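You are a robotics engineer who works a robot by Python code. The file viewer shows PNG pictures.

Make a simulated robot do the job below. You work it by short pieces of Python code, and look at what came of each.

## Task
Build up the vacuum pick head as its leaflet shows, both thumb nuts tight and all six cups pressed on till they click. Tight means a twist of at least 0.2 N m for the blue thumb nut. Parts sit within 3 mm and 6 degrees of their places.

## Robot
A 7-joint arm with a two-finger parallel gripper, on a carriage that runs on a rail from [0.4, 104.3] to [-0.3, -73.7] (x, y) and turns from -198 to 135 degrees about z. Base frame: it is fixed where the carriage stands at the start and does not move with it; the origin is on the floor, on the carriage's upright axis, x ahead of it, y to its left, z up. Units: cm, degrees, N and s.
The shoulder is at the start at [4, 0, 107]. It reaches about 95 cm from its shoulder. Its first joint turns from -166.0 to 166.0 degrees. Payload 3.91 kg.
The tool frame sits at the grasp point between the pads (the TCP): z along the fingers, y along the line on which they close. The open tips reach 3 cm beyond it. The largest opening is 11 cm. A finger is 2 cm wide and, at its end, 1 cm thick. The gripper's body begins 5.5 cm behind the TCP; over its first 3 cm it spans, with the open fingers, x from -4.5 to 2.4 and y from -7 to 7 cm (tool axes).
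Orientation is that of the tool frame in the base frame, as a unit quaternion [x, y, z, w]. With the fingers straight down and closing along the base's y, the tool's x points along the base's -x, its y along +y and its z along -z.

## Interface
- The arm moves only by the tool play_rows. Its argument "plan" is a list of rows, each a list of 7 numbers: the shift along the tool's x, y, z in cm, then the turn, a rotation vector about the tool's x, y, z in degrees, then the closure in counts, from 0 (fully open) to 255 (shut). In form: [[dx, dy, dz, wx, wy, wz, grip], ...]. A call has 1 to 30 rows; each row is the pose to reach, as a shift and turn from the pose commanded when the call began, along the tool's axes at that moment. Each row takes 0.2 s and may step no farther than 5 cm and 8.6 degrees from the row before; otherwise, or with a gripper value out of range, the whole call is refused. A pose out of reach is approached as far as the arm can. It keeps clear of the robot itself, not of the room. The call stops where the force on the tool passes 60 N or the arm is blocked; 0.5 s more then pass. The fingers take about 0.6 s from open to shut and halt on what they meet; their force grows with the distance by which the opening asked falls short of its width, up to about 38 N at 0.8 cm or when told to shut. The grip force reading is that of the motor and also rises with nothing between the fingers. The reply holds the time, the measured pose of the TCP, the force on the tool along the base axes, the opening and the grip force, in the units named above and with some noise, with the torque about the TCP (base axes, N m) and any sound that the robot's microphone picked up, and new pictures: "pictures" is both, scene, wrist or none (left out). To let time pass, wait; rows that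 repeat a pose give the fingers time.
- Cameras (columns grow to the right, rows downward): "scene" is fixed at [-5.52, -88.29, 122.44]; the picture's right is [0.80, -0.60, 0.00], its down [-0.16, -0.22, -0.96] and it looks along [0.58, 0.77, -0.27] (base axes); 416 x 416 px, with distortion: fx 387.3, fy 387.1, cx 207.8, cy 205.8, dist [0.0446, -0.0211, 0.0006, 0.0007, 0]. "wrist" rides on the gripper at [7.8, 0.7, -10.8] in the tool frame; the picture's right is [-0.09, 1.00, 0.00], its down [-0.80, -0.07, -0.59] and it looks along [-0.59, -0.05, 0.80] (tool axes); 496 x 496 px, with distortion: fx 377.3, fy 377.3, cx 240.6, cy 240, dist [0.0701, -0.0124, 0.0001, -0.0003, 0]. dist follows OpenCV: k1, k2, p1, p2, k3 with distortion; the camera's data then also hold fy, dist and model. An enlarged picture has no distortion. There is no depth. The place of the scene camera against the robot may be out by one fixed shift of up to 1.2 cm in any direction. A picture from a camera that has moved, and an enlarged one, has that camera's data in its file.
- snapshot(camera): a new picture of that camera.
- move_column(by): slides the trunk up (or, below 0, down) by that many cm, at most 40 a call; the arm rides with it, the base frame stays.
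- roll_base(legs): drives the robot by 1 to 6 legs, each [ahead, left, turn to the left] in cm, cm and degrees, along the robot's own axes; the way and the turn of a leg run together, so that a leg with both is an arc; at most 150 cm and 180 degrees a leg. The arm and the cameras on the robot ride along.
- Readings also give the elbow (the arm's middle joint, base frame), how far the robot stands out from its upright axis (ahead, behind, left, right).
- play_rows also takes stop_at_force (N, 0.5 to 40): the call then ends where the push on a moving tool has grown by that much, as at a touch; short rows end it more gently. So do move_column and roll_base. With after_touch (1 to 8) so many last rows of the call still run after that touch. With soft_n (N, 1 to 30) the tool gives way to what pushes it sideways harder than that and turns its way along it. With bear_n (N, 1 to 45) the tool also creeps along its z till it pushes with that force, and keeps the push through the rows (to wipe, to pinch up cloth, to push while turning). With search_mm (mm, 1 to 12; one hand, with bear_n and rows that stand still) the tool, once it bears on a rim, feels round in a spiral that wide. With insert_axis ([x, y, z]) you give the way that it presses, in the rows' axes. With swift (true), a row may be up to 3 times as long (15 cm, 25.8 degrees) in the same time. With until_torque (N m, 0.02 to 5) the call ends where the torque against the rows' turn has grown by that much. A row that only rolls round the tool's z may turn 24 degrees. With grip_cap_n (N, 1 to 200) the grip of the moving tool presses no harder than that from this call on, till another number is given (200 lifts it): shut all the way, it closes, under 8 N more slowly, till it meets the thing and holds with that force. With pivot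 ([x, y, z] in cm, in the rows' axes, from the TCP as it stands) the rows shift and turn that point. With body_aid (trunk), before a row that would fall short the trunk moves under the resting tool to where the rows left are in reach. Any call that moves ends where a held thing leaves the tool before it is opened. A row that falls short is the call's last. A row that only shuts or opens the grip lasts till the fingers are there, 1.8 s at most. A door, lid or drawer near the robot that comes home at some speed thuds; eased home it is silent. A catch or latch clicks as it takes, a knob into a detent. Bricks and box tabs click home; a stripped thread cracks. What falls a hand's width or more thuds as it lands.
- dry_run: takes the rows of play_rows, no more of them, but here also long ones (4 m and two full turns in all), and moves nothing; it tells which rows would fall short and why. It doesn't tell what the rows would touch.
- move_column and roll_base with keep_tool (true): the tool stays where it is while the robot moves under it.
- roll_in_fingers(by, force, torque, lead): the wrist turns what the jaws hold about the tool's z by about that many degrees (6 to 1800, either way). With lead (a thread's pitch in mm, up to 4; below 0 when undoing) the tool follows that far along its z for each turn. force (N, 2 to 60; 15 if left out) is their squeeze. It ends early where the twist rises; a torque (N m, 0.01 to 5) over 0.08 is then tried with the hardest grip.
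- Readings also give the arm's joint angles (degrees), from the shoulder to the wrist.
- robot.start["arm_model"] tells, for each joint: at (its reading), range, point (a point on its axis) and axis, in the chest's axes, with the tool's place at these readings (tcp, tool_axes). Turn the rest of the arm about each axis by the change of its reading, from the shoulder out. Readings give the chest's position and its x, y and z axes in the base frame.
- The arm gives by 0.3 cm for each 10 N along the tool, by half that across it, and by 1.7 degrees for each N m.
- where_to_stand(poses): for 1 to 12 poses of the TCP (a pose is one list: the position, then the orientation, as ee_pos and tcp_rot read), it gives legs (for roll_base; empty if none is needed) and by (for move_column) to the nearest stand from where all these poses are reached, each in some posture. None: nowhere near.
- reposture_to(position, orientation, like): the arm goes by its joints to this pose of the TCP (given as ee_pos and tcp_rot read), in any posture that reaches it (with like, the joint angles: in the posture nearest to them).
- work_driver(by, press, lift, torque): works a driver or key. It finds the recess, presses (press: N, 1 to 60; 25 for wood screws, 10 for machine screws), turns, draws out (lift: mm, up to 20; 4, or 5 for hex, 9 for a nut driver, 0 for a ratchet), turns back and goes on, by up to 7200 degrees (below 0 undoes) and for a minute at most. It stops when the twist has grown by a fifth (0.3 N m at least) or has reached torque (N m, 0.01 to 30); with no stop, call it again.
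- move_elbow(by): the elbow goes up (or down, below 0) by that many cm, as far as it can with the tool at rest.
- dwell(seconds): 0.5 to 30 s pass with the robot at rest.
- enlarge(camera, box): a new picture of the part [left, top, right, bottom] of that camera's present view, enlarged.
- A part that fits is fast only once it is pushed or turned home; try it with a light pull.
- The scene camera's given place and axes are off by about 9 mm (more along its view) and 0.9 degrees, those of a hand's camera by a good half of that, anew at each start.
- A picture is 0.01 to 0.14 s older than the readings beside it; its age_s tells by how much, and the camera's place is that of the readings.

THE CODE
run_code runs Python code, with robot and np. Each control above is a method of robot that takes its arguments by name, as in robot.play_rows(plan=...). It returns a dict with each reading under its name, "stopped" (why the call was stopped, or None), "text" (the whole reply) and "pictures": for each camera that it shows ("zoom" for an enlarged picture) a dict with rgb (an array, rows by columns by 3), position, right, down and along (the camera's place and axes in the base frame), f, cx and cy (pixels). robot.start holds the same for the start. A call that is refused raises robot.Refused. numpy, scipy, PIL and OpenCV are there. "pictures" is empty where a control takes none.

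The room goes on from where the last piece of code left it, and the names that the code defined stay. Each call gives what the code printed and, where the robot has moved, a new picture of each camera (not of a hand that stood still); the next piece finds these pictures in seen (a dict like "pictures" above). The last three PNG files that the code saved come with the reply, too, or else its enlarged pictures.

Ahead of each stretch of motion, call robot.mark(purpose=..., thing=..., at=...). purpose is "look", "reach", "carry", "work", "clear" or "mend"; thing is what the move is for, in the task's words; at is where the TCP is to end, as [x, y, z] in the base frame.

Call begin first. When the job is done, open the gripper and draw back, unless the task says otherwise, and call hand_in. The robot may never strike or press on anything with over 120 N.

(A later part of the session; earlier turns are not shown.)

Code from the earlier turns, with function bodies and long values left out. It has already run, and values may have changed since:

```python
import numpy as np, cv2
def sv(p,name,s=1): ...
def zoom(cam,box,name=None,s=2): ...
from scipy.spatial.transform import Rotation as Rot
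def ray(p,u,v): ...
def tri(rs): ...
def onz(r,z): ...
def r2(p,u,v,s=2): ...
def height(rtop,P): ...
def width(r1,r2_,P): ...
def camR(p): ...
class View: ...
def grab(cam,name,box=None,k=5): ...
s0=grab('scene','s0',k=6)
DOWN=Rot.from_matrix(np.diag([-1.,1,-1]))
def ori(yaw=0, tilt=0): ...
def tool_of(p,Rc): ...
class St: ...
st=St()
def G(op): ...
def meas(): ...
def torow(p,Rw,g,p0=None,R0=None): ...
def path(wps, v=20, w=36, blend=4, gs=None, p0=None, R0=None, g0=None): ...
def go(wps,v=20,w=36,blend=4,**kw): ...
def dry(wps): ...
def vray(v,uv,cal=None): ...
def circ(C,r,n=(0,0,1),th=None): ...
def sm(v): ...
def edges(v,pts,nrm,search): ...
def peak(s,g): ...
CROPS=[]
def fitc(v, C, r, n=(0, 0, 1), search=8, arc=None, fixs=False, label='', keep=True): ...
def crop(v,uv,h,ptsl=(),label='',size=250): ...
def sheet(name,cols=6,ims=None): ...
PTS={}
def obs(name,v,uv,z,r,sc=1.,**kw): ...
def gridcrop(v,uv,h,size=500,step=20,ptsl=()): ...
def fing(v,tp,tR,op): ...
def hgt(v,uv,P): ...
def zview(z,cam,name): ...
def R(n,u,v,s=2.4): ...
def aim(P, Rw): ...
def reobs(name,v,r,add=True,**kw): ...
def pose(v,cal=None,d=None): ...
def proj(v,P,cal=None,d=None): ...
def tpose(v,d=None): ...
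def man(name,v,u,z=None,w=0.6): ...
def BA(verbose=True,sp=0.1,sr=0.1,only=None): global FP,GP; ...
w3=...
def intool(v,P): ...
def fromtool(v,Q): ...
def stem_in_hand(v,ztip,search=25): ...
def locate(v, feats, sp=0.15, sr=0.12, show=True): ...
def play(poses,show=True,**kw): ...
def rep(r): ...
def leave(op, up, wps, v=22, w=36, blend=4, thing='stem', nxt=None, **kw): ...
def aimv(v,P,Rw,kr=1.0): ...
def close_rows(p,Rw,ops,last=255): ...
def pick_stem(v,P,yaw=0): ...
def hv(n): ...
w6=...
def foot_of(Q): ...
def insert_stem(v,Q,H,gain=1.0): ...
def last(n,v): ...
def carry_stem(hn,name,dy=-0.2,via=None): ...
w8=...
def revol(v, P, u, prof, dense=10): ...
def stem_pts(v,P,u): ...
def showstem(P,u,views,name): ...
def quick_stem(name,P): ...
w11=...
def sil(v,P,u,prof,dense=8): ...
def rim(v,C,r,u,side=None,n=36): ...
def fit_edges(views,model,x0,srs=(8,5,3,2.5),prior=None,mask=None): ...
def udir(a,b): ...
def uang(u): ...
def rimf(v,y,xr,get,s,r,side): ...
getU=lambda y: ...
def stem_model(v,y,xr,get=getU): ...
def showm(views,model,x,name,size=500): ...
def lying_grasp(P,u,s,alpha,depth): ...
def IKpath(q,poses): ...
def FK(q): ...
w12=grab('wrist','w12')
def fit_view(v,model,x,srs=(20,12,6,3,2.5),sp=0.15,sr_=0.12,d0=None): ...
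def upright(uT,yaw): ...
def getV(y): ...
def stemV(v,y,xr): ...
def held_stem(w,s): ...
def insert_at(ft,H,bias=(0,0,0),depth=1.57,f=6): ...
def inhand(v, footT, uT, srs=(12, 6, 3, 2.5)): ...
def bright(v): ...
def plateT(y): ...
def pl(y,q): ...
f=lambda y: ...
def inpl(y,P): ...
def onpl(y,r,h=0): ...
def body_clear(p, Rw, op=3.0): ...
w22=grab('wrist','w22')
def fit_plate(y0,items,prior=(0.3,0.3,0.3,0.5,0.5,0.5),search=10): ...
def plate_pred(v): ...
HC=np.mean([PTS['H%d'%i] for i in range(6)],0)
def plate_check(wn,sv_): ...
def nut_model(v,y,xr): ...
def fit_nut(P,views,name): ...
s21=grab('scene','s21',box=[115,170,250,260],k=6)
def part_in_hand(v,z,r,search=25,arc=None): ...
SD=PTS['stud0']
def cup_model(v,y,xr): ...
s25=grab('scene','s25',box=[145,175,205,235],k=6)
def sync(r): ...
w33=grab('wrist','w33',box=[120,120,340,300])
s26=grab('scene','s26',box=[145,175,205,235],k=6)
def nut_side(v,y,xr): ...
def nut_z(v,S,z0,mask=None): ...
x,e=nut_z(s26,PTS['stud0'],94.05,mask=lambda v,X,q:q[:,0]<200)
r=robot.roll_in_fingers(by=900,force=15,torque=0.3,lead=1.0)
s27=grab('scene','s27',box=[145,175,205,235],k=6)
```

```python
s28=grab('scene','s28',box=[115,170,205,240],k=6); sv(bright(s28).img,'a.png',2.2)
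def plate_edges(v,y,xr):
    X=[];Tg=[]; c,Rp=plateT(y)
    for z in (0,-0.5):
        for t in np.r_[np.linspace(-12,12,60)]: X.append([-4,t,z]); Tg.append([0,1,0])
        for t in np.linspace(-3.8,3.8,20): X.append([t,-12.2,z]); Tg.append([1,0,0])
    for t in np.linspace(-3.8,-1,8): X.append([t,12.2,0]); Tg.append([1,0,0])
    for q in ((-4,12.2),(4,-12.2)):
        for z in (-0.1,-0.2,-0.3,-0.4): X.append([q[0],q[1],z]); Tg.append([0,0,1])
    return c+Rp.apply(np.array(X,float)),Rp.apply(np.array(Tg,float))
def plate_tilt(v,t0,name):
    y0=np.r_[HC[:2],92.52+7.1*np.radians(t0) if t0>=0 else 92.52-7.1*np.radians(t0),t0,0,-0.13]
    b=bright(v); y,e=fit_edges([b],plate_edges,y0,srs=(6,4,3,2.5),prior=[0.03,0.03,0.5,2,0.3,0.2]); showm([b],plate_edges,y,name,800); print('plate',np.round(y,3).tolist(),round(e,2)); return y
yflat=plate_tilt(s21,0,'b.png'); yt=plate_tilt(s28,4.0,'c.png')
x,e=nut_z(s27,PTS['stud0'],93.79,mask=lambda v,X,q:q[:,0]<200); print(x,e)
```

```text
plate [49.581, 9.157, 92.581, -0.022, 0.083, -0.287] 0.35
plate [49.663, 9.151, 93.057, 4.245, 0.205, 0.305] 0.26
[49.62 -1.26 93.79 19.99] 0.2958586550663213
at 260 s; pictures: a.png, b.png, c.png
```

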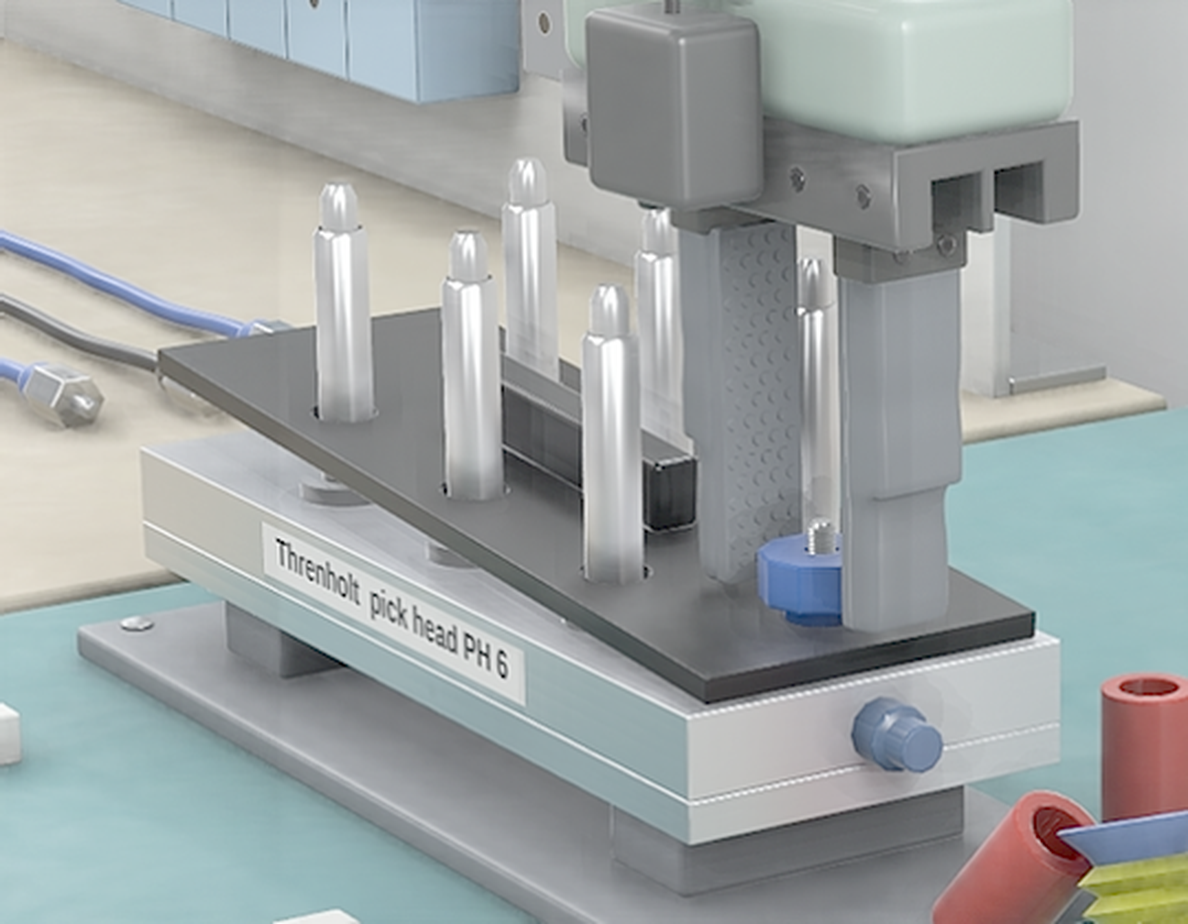

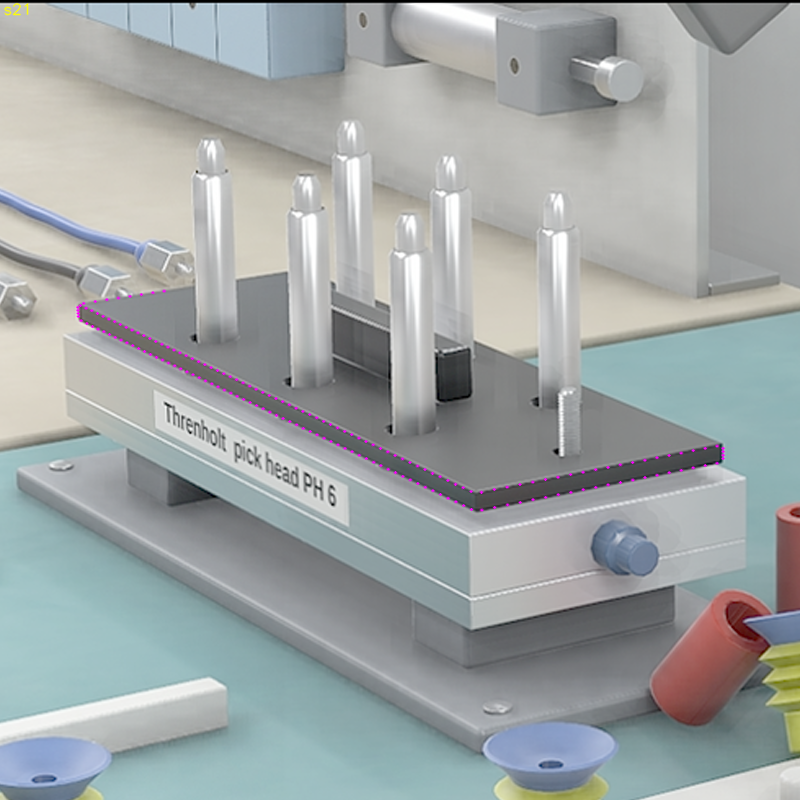

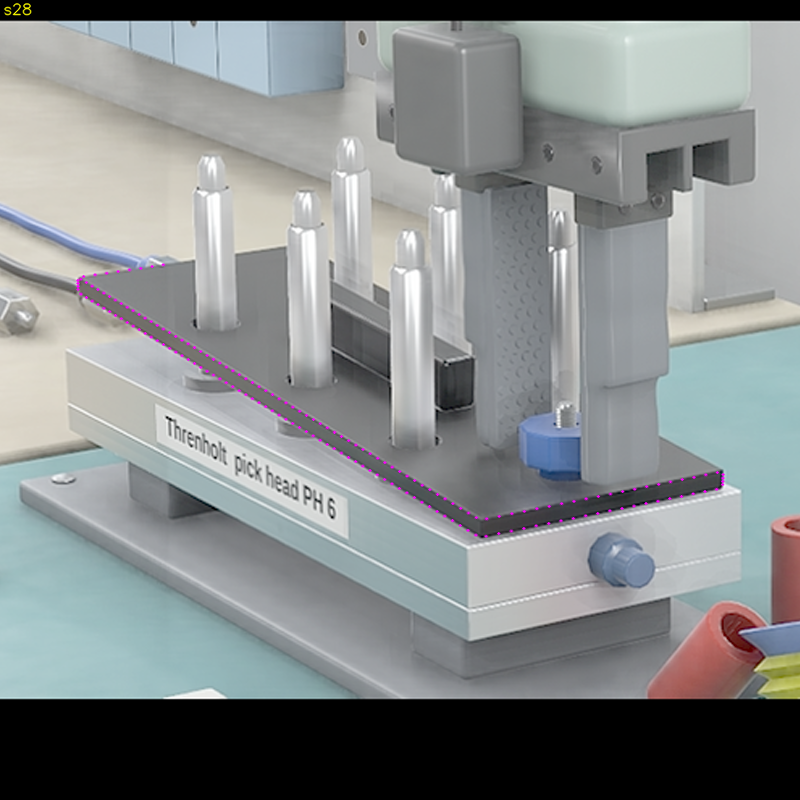

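```python
robot.mark(purpose='mend',thing='thumb nut',at=[SD[0],SD[1],96.0])
def roll_rows(a,step=23.5):
    n=int(np.ceil(abs(a)/step))+1; w=np.ones(n); w[0]=w[-1]=0.5; return np.cumsum(w)/w.sum()*a
def raw(rows,**kw):
    r=robot.play_rows(plan=[[float(a) for a in x] for x in rows],**kw); st.r=r; st.mp,st.mR=meas(); st.p,st.R=st.mp.copy(),st.mR; st.g=rows[-1][6]; rep(r); return r
def roll(a,g,pre=(),post=(),step=23.5,**kw):
    rows=[[0,0,0,0,0,0,x] for x in pre]+[[0,0,0,0,0,t,g] for t in roll_rows(a,step)]+[[0,0,0,0,0,a,x] for x in post]
    return raw(rows,**kw)
print(robot.dry_run(plan=[[0,0,0,0,0,t,0] for t in roll_rows(-324)])['text'])
GN=G(2.0); GO=G(3.4)
r=roll(-324,GN,pre=[GN,GN])
s29=grab('scene','s29',box=[115,170,205,240],k=6); yt=plate_tilt(s29,2.2,'c.png')
```

```text
every row is in reach
t 263.5 cmd [49.58 -1.25 95.95] meas [49.58 -1.25 95.95] ee [49.57, -1.34, 95.75] drot [0. 0. 0.] F [2.6, -0.8, 2.6] M [0.01, 0.05, -0.04] open 2.33 14.8 q [-12.5, 32.4, 21.5, 101.8, -15.7, 48.4, -107.7] None
plate [49.688, 9.149, 92.838, 2.417, 0.208, -0.511] 0.3
at 264 s; pictures: scene, wrist, c.png
```

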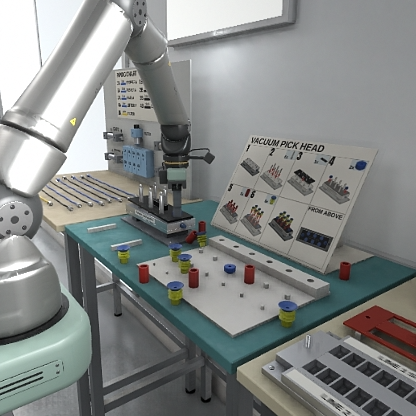

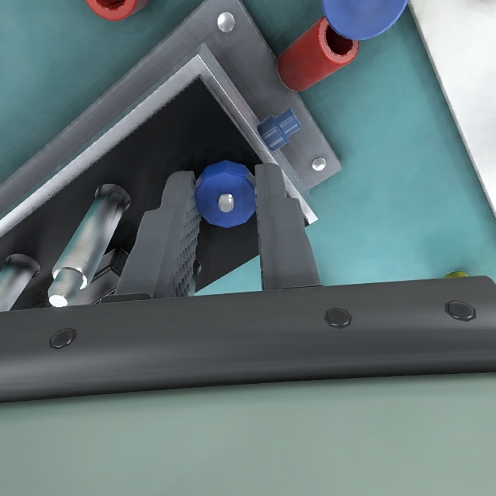

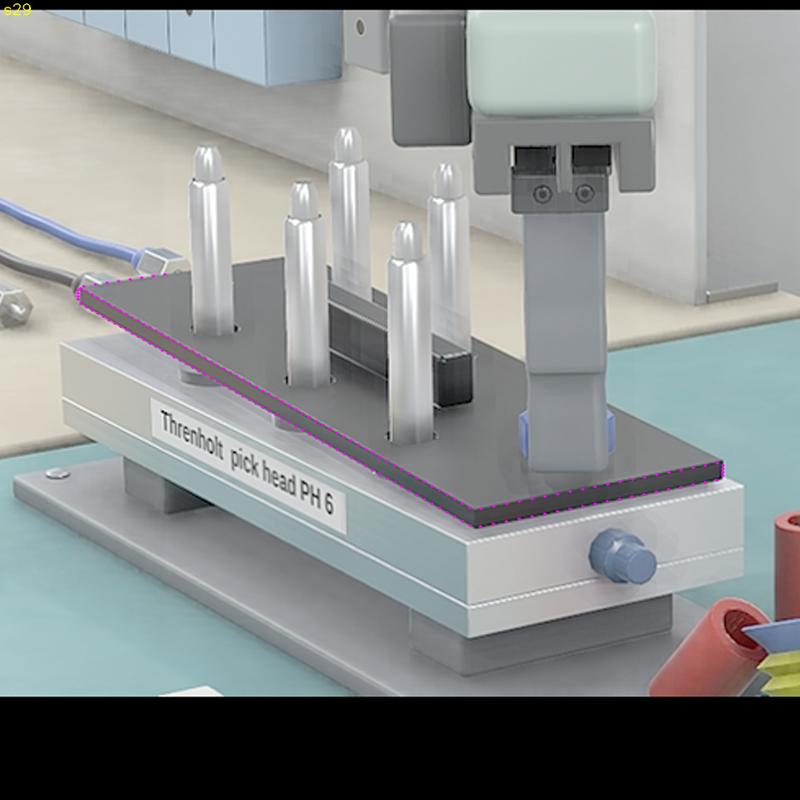

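```python
r=raw([[0,0,-0.13,0,0,0,GO]]+[[0,0,-0.13,0,0,t,GO] for t in roll_rows(324)])
r=roll(-350,GN,pre=[GN,GN])
s30=grab('scene','s30',box=[115,170,205,240],k=6); yt=plate_tilt(s30,0.3,'c.png')
```

```text
t 267.2 cmd [49.68 -1.36 95.89] meas [49.68 -1.36 95.89] ee [49.6, -1.25, 95.77] drot [0. 0. 0.] F [0.0, -0.2, 0.6] M [0.05, -0.06, 0.01] open 3.4 0.1 q [-68.2, 44.4, -56.2, 101.4, 43.0, 58.5, 170.3] None
t 271.4 cmd [49.53 -1.28 96.08] meas [49.53 -1.28 96.08] ee [49.42, -1.3, 95.87] drot [0. 0. 0.] F [0.0, 0.1, 2.7] M [-0.03, 0.03, -0.01] open 2.38 15.8 q [-8.9, 33.1, 26.3, 101.7, -19.1, 49.3, -131.1] None
plate [49.665, 9.15, 92.614, 0.443, 0.081, -0.791] 0.35
at 271 s; pictures: scene, wrist, c.png
```

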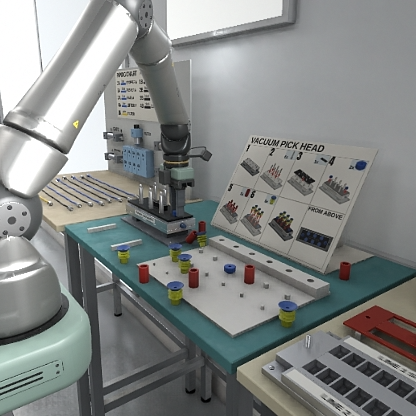

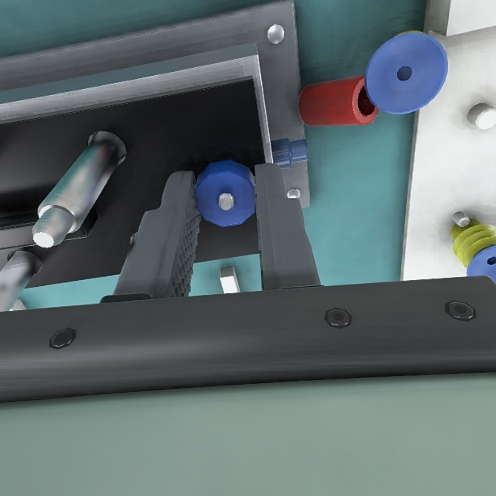

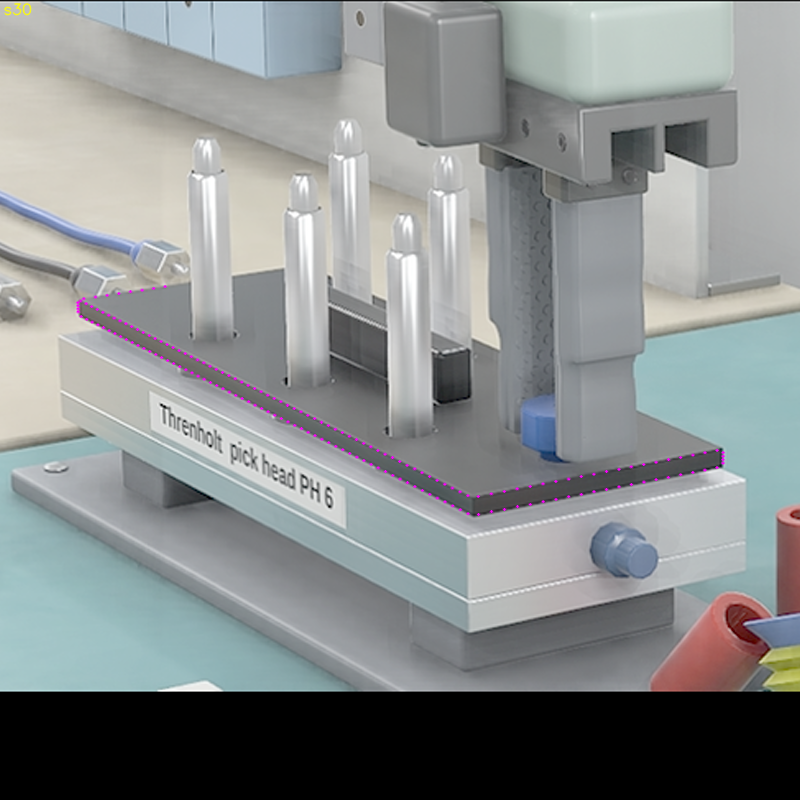

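```python
print(robot.dry_run(plan=[[0,0,0,0,0,t,0] for t in roll_rows(-80,16)])['text'])
r=roll(-78,GN,step=16)
s31=grab('scene','s31',box=[115,170,205,240],k=6); yt=plate_tilt(s31,0.0,'c.png')
```

```text
every row is in reach
t 273.4 cmd [49.66 -1.26 96.05] meas [49.66 -1.26 96.05] ee [49.44, -1.32, 95.92] drot [0. 0. 0.] F [1.0, -1.3, 3.5] M [-0.11, -0.19, -0.04] open 2.38 15.9 q [21.4, 76.1, 91.9, 101.5, -76.4, 89.3, -172.9] None
plate [49.654, 9.156, 92.555, 0.039, 0.279, -0.776] 0.33
at 273 s; pictures: scene, wrist, c.png
```

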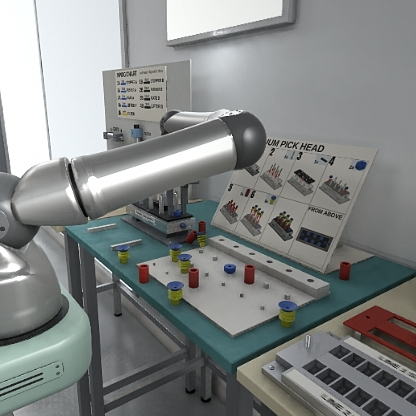

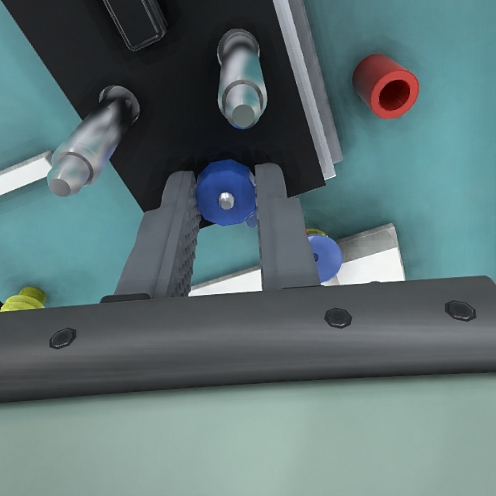

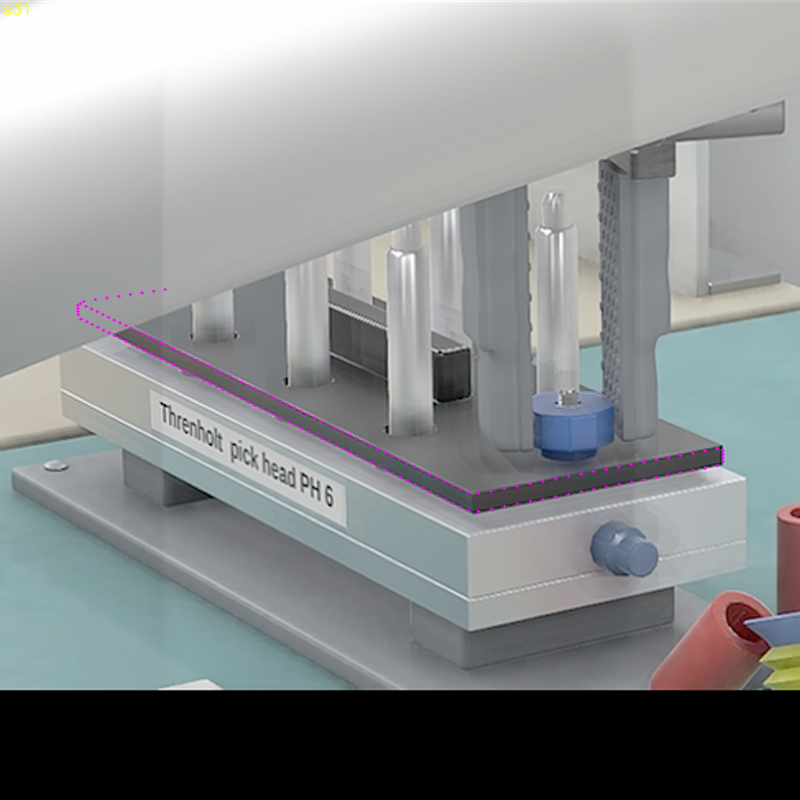

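```python
def yaw_of(Rw): x=Rw.apply([-1,0,0]); return np.degrees(np.arctan2(x[1],x[0]))
print(yaw_of(st.R),st.r['elbow'])
N=PTS['nut1']; y0=yaw_of(st.R)%360
wps=[(st.p+[0,0,5.5],ori(y0-6),G(3.4)),([48.5,-9,103],ori(y0-75),G(3.5)),([47,-20,102],ori(y0-150),G(3.6)),(np.r_[N[:2],98],ori(45),G(3.6)),(np.r_[N[:2],94.5],ori(37),G(3.6))]
P=path(wps,v=14,w=42,blend=2,g0=G(3.4)); print(len(P),[float(body_clear(a,b,3.4)) for a,b,g in P][:14])
q=IKpath(st.r['joint angles'],P)
for i in range(0,len(P),4): print(P[i][0],np.round(q[i]),FK(q[i])[2][3])
print(robot.dry_run(plan=[torow(*c) for c in P[:30]])['text'])
```

```text
-106.89517960187749 [39.75, -36.02, 115.96]
30 [1.75, 1.66, 1.92, 2.34, 3.04, 3.81, 4.65, 5.55, 6.51, 7.52, 8.44, 9.39, 10.53, 11.74]
[49.66 -1.26 96.61] [  22.   76.   92.  101.  -76.   90. -173.] [ 39.62 -35.99 116.54]
[ 49.41  -2.91 101.86] [  24.   71.   95.  100.  -70.   92. -155.] [ 38.11 -37.23 120.06]
[ 48.85  -6.65 102.56] [  31.   66.   95.  104.  -66.   88. -125.] [ 35.79 -40.41 122.54]
[ 48.25 -10.82 102.83] [ 38.  62.  93. 108. -62.  84. -96.] [ 32.71 -43.47 125.18]
[ 47.59 -15.7  102.39] [ 46.  57.  91. 112. -59.  79. -69.] [ 28.84 -46.29 127.78]
[ 46.97 -20.49 101.71] [ 54.  52.  88. 116. -55.  73. -43.] [ 24.78 -47.92 130.42]
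[ 46.73 -24.6   99.43] [ 58.  47.  82. 118. -53.  66. -17.] [ 22.13 -48.04 132.43]
[ 46.58 -27.16  95.06] [ 57.  45.  73. 120. -53.  57.   7.] [ 22.12 -47.35 133.02]
would fall short: row 25, 26, 27, 28, 29, 30 (row 25: joint 6, 7 at its end (1 is at the shoulder); short by 0.6 cm and 185.0 degrees; another posture of the arm reaches the last pose; with body_aid the robot looks for a place from which the rows are in reach)
at 273 s; pictures: scene, wrist
```

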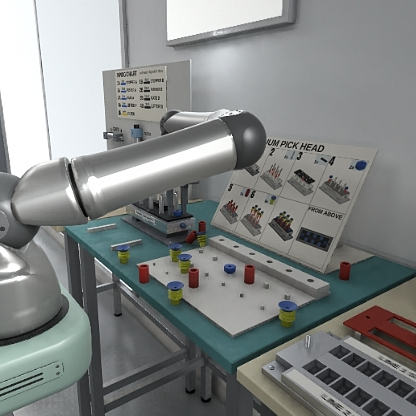

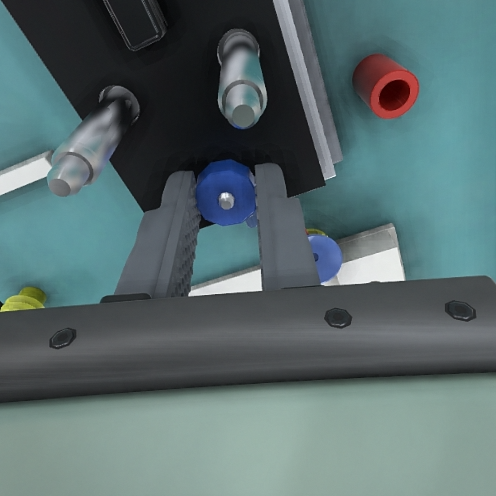

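```python
def torows(ch):
    rows=[torow(*c) for c in ch]; prev=np.zeros(3)
    for x in rows:
        v=np.array(x[3:6]); n=np.linalg.norm(v)
        if n>1e-6:
            alt=v*(1-360/n)
            if np.linalg.norm(alt-prev)<np.linalg.norm(v-prev): v=alt
        x[3:6]=map(float,v); prev=v
    return rows
def play(poses,show=True,**kw):
    for i in range(0,len(poses),30):
        ch=poses[i:i+30]; p0,R0,g0=st.p,st.R,st.g
        r=robot.play_rows(plan=torows(ch),**kw)
        st.p,st.R,st.g=ch[-1]; st.r=r
        mp,mR=meas(); st.mp,st.mR=mp,mR
        if kw.get('bear_n') or kw.get('soft_n') or kw.get('until_torque'): st.p,st.R=mp,mR
        elif r['stopped']:
            L=[(p0,R0,g0)]+ch; best=None
            for a,b in zip(L[:-1],L[1:]):
                d=b[0]-a[0]; t=np.clip((mp-a[0])@d/max(d@d,1e-9),0,1); q=a[0]+t*d; e=np.linalg.norm(q-mp)
                if best is None or e<best[0]: best=(e,q,a[1]*Rot.from_rotvec(t*(a[1].inv()*b[1]).as_rotvec()),b[2])
            st.p,st.R,st.g=best[1:]
        if r['stopped']: break
    if show: rep(r)
    return r
txt=robot.dry_run(plan=torows(P))['text']; print(txt)
if txt.startswith('every'):
    robot.mark(purpose='clear',thing='thumb nut',at=list(map(float,wps[0][0])))
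    play([(st.p,st.R,G(3.4))],show=False)
    robot.mark(purpose='reach',thing='thumb nut',at=[N[0],N[1],90.0])
    r=play(P); print(r['elbow'])
```

```text
every row is in reach
t 280.2 cmd [ 46.58 -27.16  94.5 ] meas [ 46.45 -27.12  94.37] ee [46.27, -27.06, 94.27] drot [ 0.34  0.19 -0.35] F [-0.4, -0.2, -0.5] M [-0.03, 0.01, 0.0] open 3.58 0.1 q [56.4, 45.7, 71.7, 120.8, -54.0, 56.4, 8.9] None
[22.54, -47.78, 132.68]
at 280 s; pictures: scene, wrist
```

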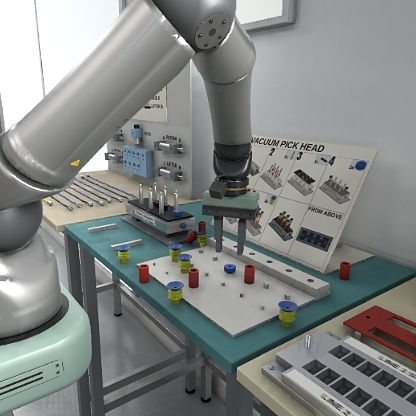

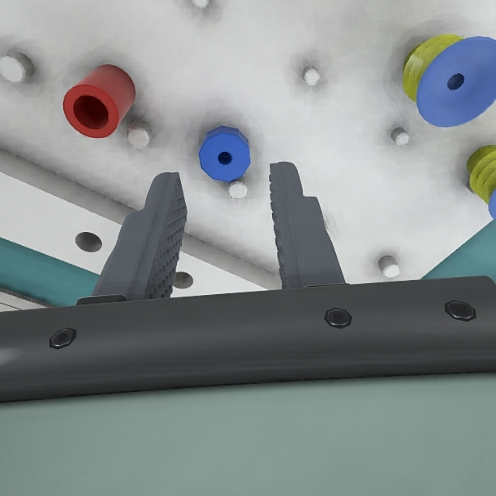

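```python
robot.mark(purpose='mend',thing='thumb nut',at=list(map(float,st.p)))
r=robot.move_elbow(by=9); st.r=r; st.mp,st.mR=meas(); rep(r); print(r['elbow'])
w34=grab('wrist','w34',box=[0,0,496,280]); sv(w34.img,'a.png',0.6)
locate(w34,[('nut1',0.335),('sl3',0.66),('rack2',0.695)],sp=0.2,sr=0.2); sheet('b.png')
```

```text
t 281.9 cmd [ 46.58 -27.16  94.5 ] meas [ 46.55 -27.07  94.29] ee [46.28, -27.07, 94.28] drot [ 0.33  0.07 -0.08] F [-0.7, 0.5, 0.0] M [0.0, 0.0, 0.0] open 3.58 0.2 q [26.4, 24.2, 29.2, 120.8, -17.7, 39.2, -22.3] None
[21.16, -32.73, 140.55]
w34 d [-0.12 -0.04  0.1   0.16  0.06 -0.09] true [ 46.43 -27.11  94.38] rot [ 0.52 -0.03 36.83] nut1[0.  0.2] sl3[-0.1 -0.1] rack2[ 0.1 -0.1]
at 282 s; pictures: scene, wrist, a.png, b.png
```

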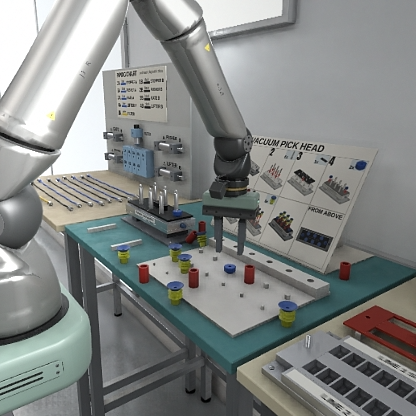

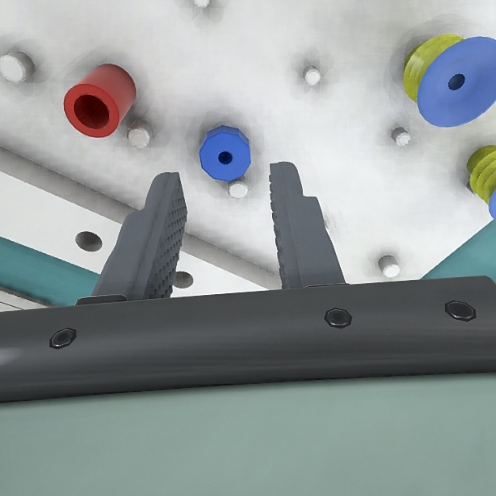

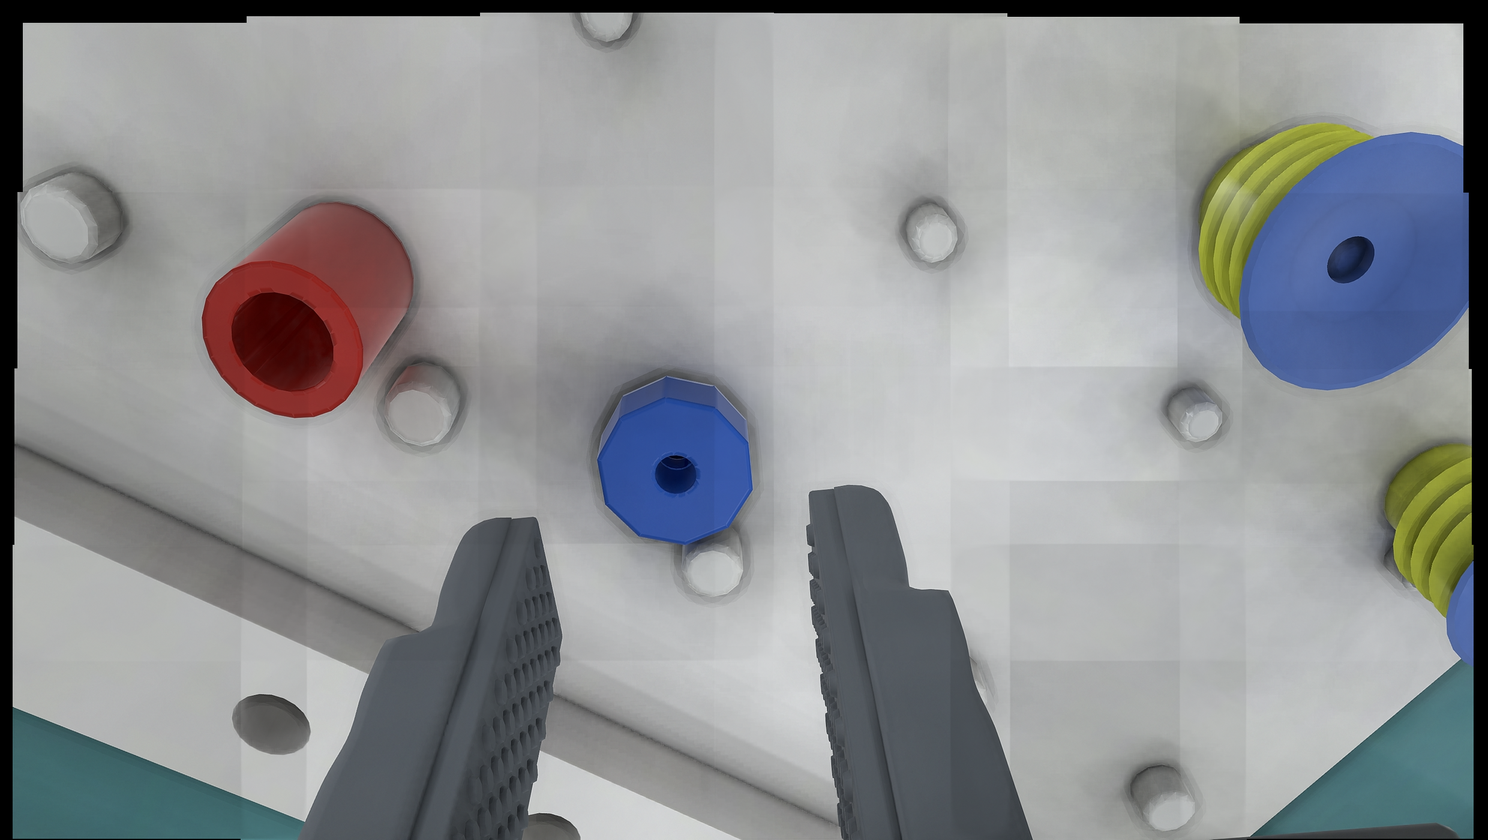

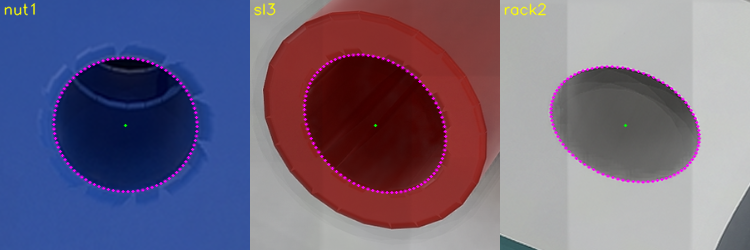

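```python
def head_model(v,y,xr):
    X=[];Tg=[]
    for sx in (-1,1):
        for t in np.linspace(-12.3,12.3,70): X.append([sx*y[3],t,0]); Tg.append([0,1,0])
        for t in np.linspace(-4.3,4.3,30): X.append([t,sx*y[4],0]); Tg.append([1,0,0])
    Rz=Rot.from_euler('z',y[2],degrees=True); return np.array([y[0],y[1],y[5]])+Rz.apply(np.array(X,float)),Rz.apply(np.array(Tg,float))
xH,e=fit_edges([w3,w6,w8,w11,w12,w22,s0],head_model,[49.66,9.15,-0.13,4.48,12.48,91.56],srs=(8,5,3,2.5)); print(np.round(xH,3).tolist(),e)
tgt=np.r_[N[:2],N[2]+1.96]
p,Rw=aimv(w34,tgt,ori(37),0.8); p=tgt+0.8*(p-tgt)
robot.mark(purpose='reach',thing='thumb nut',at=list(map(float,tgt)))
r=play(path([(p,Rw,G(3.4))],v=7)+close_rows(p,Rw,[3.0,2.6,2.2]))
w35=grab('wrist','w35',box=[0,40,300,260])
locate(w35,[('sl3',0.66)],sp=0.1)
zN=tpose(w35)[0][2]-N[2]; QN=part_in_hand(w35,zN,0.335); sheet('b.png')
if 2.2<r['opening']<2.5 and abs(QN[0])<0.15:
    SD=PTS['stud1']; robot.mark(purpose='carry',thing='thumb nut',at=[SD[0],SD[1],96.4])
    pT=np.r_[SD[:2]+[0.0,0.1],SD[2]+zN+1.4+0.8]
    P=path([(np.r_[st.p[:2],99],Rw),([48,-12,105],Rw),(np.r_[pT[:2],105],Rw),(pT,Rw)],v=20,blend=3.0); print([float(body_clear(a,b,2.4)) for a,b,g in P])
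    r=play(P)
    w36=grab('wrist','w36'); sv(w36.img,'a.png',0.6)
```

```text
[49.66, 9.159, -0.163, 4.496, 12.508, 91.563] 0.24081977760347076
t 284.6 cmd [ 46.69 -27.19  90.15] meas [ 46.77 -27.01  89.89] ee [46.58, -27.02, 89.84] drot [-0.07 -0.07 -0.43] F [-0.1, -1.2, 0.2] M [-0.02, 0.03, 0.0] open 2.45 38.3 q [22.3, 29.3, 25.0, 121.6, -22.8, 33.3, -17.7] ['mean force: [-0.16, 0.4, 0.33]']
w35 d [-0.01 -0.12  0.02 -0.   -0.   -0.  ] true [ 46.76 -27.12  89.9 ] rot [-0.51 -0.02 36.7 ] sl3[-0. -0.]
in hand [0.16 0.01 1.8 ] 0.339 0.13
at 285 s; pictures: scene, wrist, b.png
```

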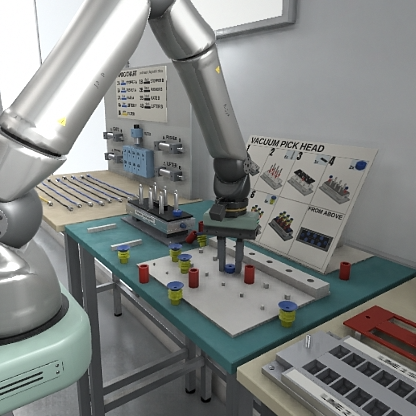

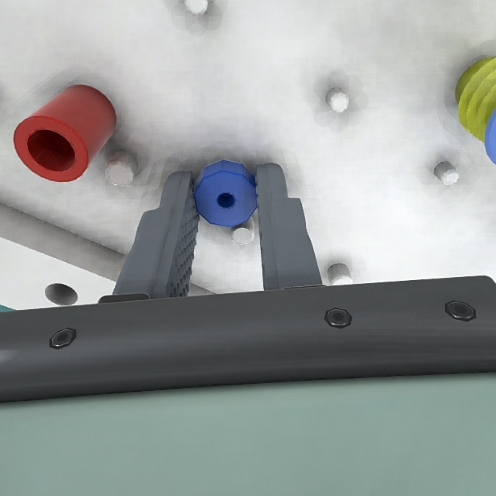

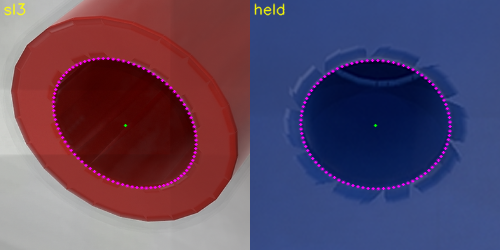

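```python
sv(w35.img[300:,700:],'b.png',1)
SD=PTS['stud1']; robot.mark(purpose='carry',thing='thumb nut',at=[SD[0],SD[1],96.2])
Rw=Rot.from_rotvec(np.radians([0.15,0,0]))*st.R
pT=np.r_[SD[:2]+[0.0,0.1],SD[2]+zN+1.4+0.9]-ori(37).apply([QN[0],QN[1],0])
P=path([(np.r_[st.p[:2],99],Rw),([48,-12,105],Rw),(np.r_[pT[:2],105],Rw),(pT,Rw)],v=20,blend=2.5); print([float(body_clear(a,b,2.4)) for a,b,g in P])
r=play(P)
w36=grab('wrist','w36'); sv(w36.img,'a.png',0.6)
```

```text
[23.92, 23.94, 24.19, 23.12, 20.22, 17.61, 15.16, 11.77, 8.16, 4.79, 2.7, 2.74, 2.57, 2.93, 2.66, 2.87, 2.18, 1.7, 1.69]
t 288.8 cmd [49.82 19.77 98.5 ] meas [49.76 19.8  98.46] ee [49.66, 19.8, 98.28] drot [ 0.04  0.12 -0.35] F [0.1, 0.0, -0.3] M [0.0, 0.01, 0.02] open 2.45 37.9 q [-28.2, 51.0, 32.2, 67.0, -26.3, 69.1, 23.1] None
at 289 s; pictures: scene, wrist, b.png, a.png
```

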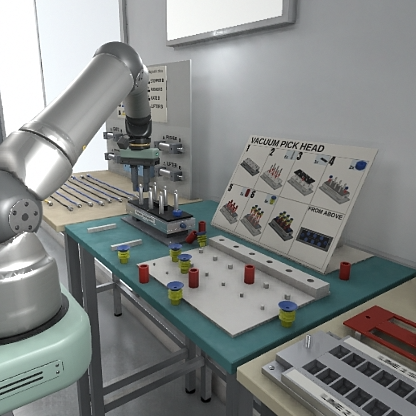

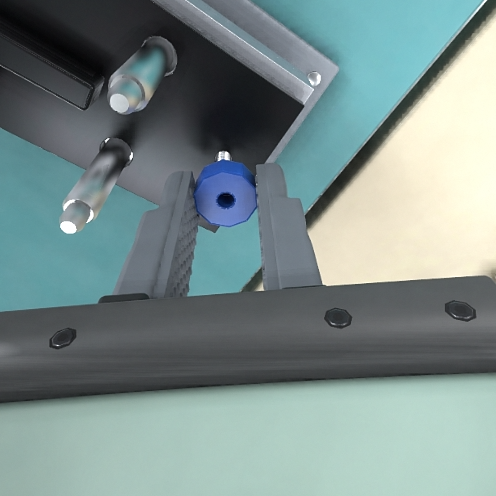

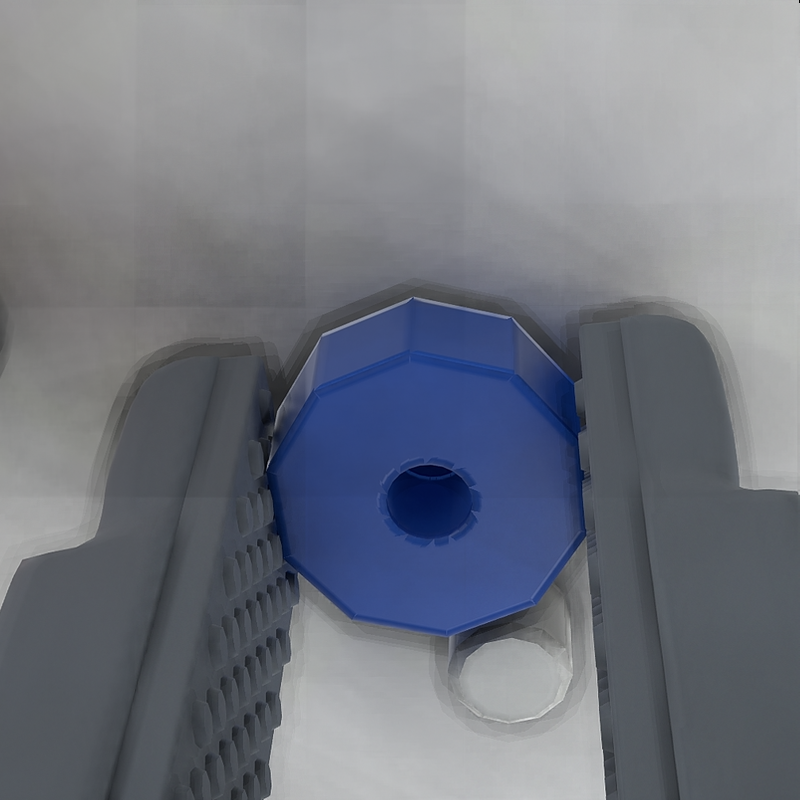

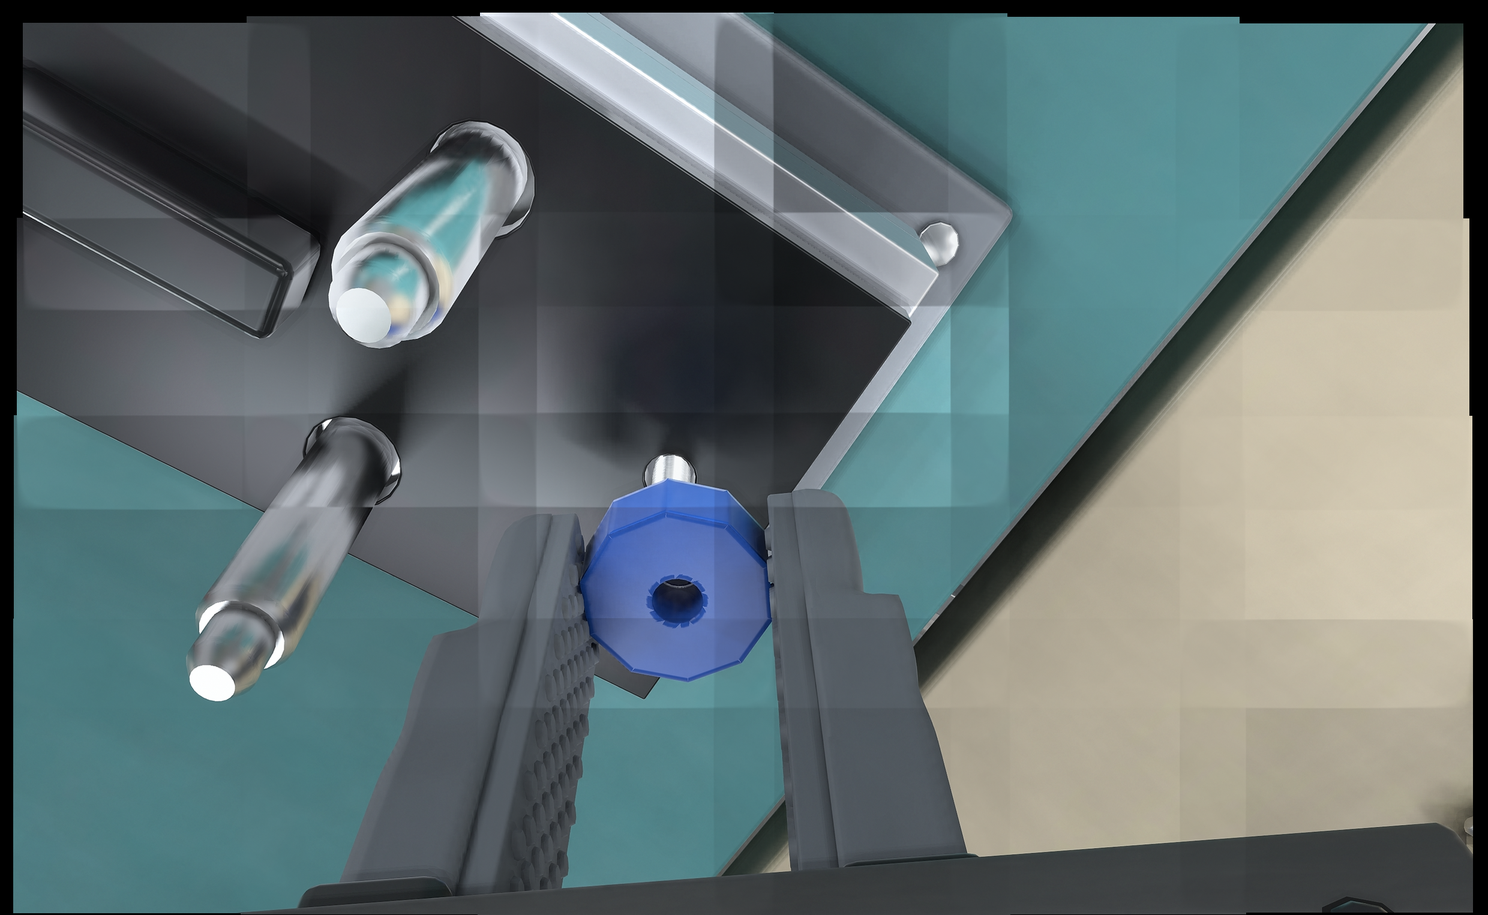

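```python
def hand_mask(v,q,op):
    tp,tR=tpose(v); m=np.zeros(v.img.shape[:2],np.uint8)
    for sy in (-1,1):
        B=np.array([[x,sy*y,z] for x in(-1.25,1.25) for y in(0,op/2+1.65) for z in(-5.5,3.1)])
        cv2.fillConvexPoly(m,cv2.convexHull(proj(v,tp+tR.apply(B)).astype(np.int32)),1)
    yb=v.cy+v.f*(272-240)/377.3; m[int(min(yb,m.shape[0]-1)):]=1; m|=cv2.dilate((v.img.max(2)==0).astype(np.uint8),np.ones((31,31)))
    qi=np.round(q).astype(int); ok=(qi[:,0]>8)&(qi[:,1]>8)&(qi[:,0]<m.shape[1]-8)&(qi[:,1]<m.shape[0]-8); out=np.zeros(len(q),bool); out[ok]=m[qi[ok,1],qi[ok,0]]==0
    return out
def loc_head(v,op,extra=None,name='b.png',show=True):
    v.d=np.zeros(6); X,Tg=head_model(v,xH,xH); o=pose(v)[0]
    I=X+(o-X)*((92.56-X[:,2])/(o[2]-X[:,2]))[:,None]
    m=((abs(I[:,0]-49.66)>4.2)|(abs(I[:,1]-9.15)>12.4))&hand_mask(v,proj(v,X),op); X,Tg=X[m],Tg[m]
    if extra is not None: X=np.vstack([X,extra[0]]); Tg=np.vstack([Tg,extra[1]])
    fit_view(v,lambda v,a,b:(X,Tg),None,srs=(16,10,6,3,2.5))
    if show:
        im=v.img.copy()
        for q in proj(v,X): cv2.circle(im,(int(q[0]*8),int(q[1]*8)),20,(255,0,255),-1,cv2.LINE_AA,3)
        sv(im,name,0.55)
loc_head(w36,2.45)
QN=part_in_hand(w36,zN,0.335); CROPS.clear()
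print('nut bottom',fromtool(w36,QN+[0,0,1.4]),SD)
sheet('a.png',1,[crop(w36,proj(w36,np.r_[SD[:2],92.5]),90,[proj(w36,sil(w36,np.r_[SD[:2],92.2],np.array([0,0,1.]),[(0,1,0.3,0.3)])[0]),proj(w36,circ(np.r_[SD[:2],92.3],0.3))[::4]],'',600)])
for n,uv in (('H2',(363,315)),('H5',(212,683))):
    u,rr,e=fitc(w36,onz(vray(w36,np.array(uv)/.6),98.85),0.247,search=4); print(n,onz(vray(w36,u),98.85),rr); PTS['T'+n[1]]=onz(vray(w36,u),98.85)
CROPS.clear()
```

```text
w36 d [-0.03  0.06  0.01 -0.    0.    0.05] true [49.73 19.86 98.47] res 0.33232287292854745
in hand [0.16 0.01 1.8 ] 0.338 0.15
nut bottom [49.6  19.76 95.27] [49.68 19.58 94.4 ]
H2 [47.31 15.16 98.85] 0.25002036954447915
H5 [52.14 15.16 98.85] 0.2510521450667846
at 289 s; pictures: b.png, a.png
```

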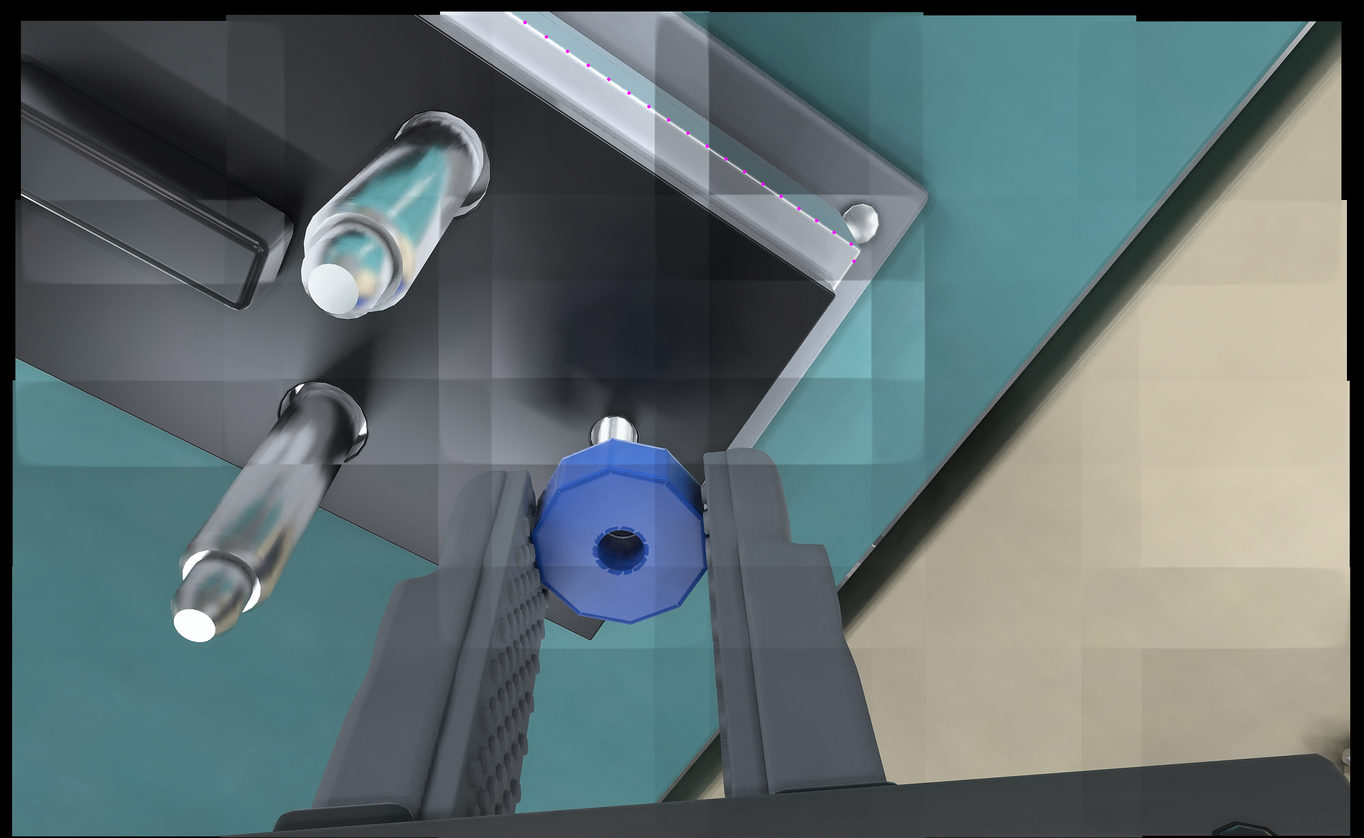

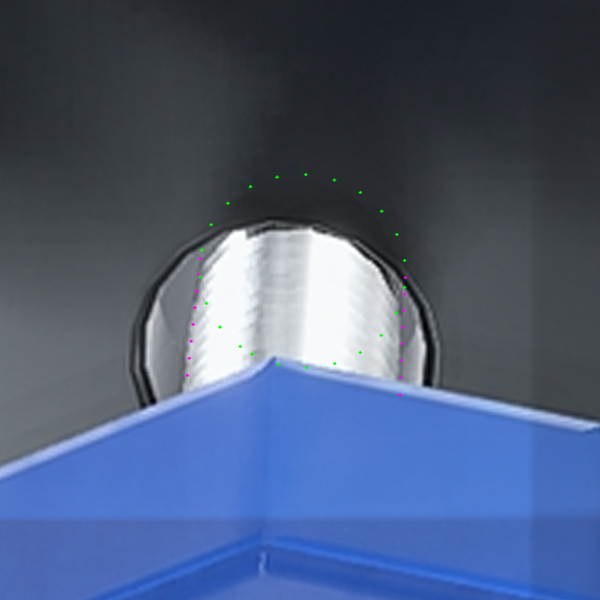

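```python
p=st.p+[0.09,-0.2,0]; z0=tpose(w36)[0][2]
r=play([(p+[0,0,-dz],st.R,255) for dz in [0.05,0.2]+list(np.arange(0.4,2.8,0.2))],stop_at_force=4); print('went',z0-st.mp[2])
w37=grab('wrist','w37',box=[40,0,380,260])
locate(w37,[('T2',0.25),('T5',0.25)]); print('nut bottom',fromtool(w37,QN+[0,0,1.4]),SD); CROPS.clear(); sv(w37.img,'a.png',0.6)
```

```text
t 290.6 cmd [49.91 19.57 97.7 ] meas [50.12 19.62 97.7 ] ee [49.91, 19.6, 97.57] drot [ 0.11  0.21 -0.25] F [1.0, -0.1, 1.3] M [0.0, -0.01, -0.02] open 2.45 37.7 q [-28.0, 51.3, 32.0, 67.5, -26.4, 68.3, 22.9] ["stopped in row 6: the force on the tool changed by as much as was asked; the commanded pose now lies on the row's line, as far along as the tool got"]
went 0.7716784853020329
w37 d [-0.18  0.02  0.07 -0.   -0.02 -0.1 ] true [49.94 19.64 97.76] rot [-0.11  0.12 36.79] T2[0.1 0. ] T5[-0.1 -0. ]
nut bottom [49.8  19.54 94.56] [49.68 19.58 94.4 ]
at 291 s; pictures: scene, wrist, a.png
```

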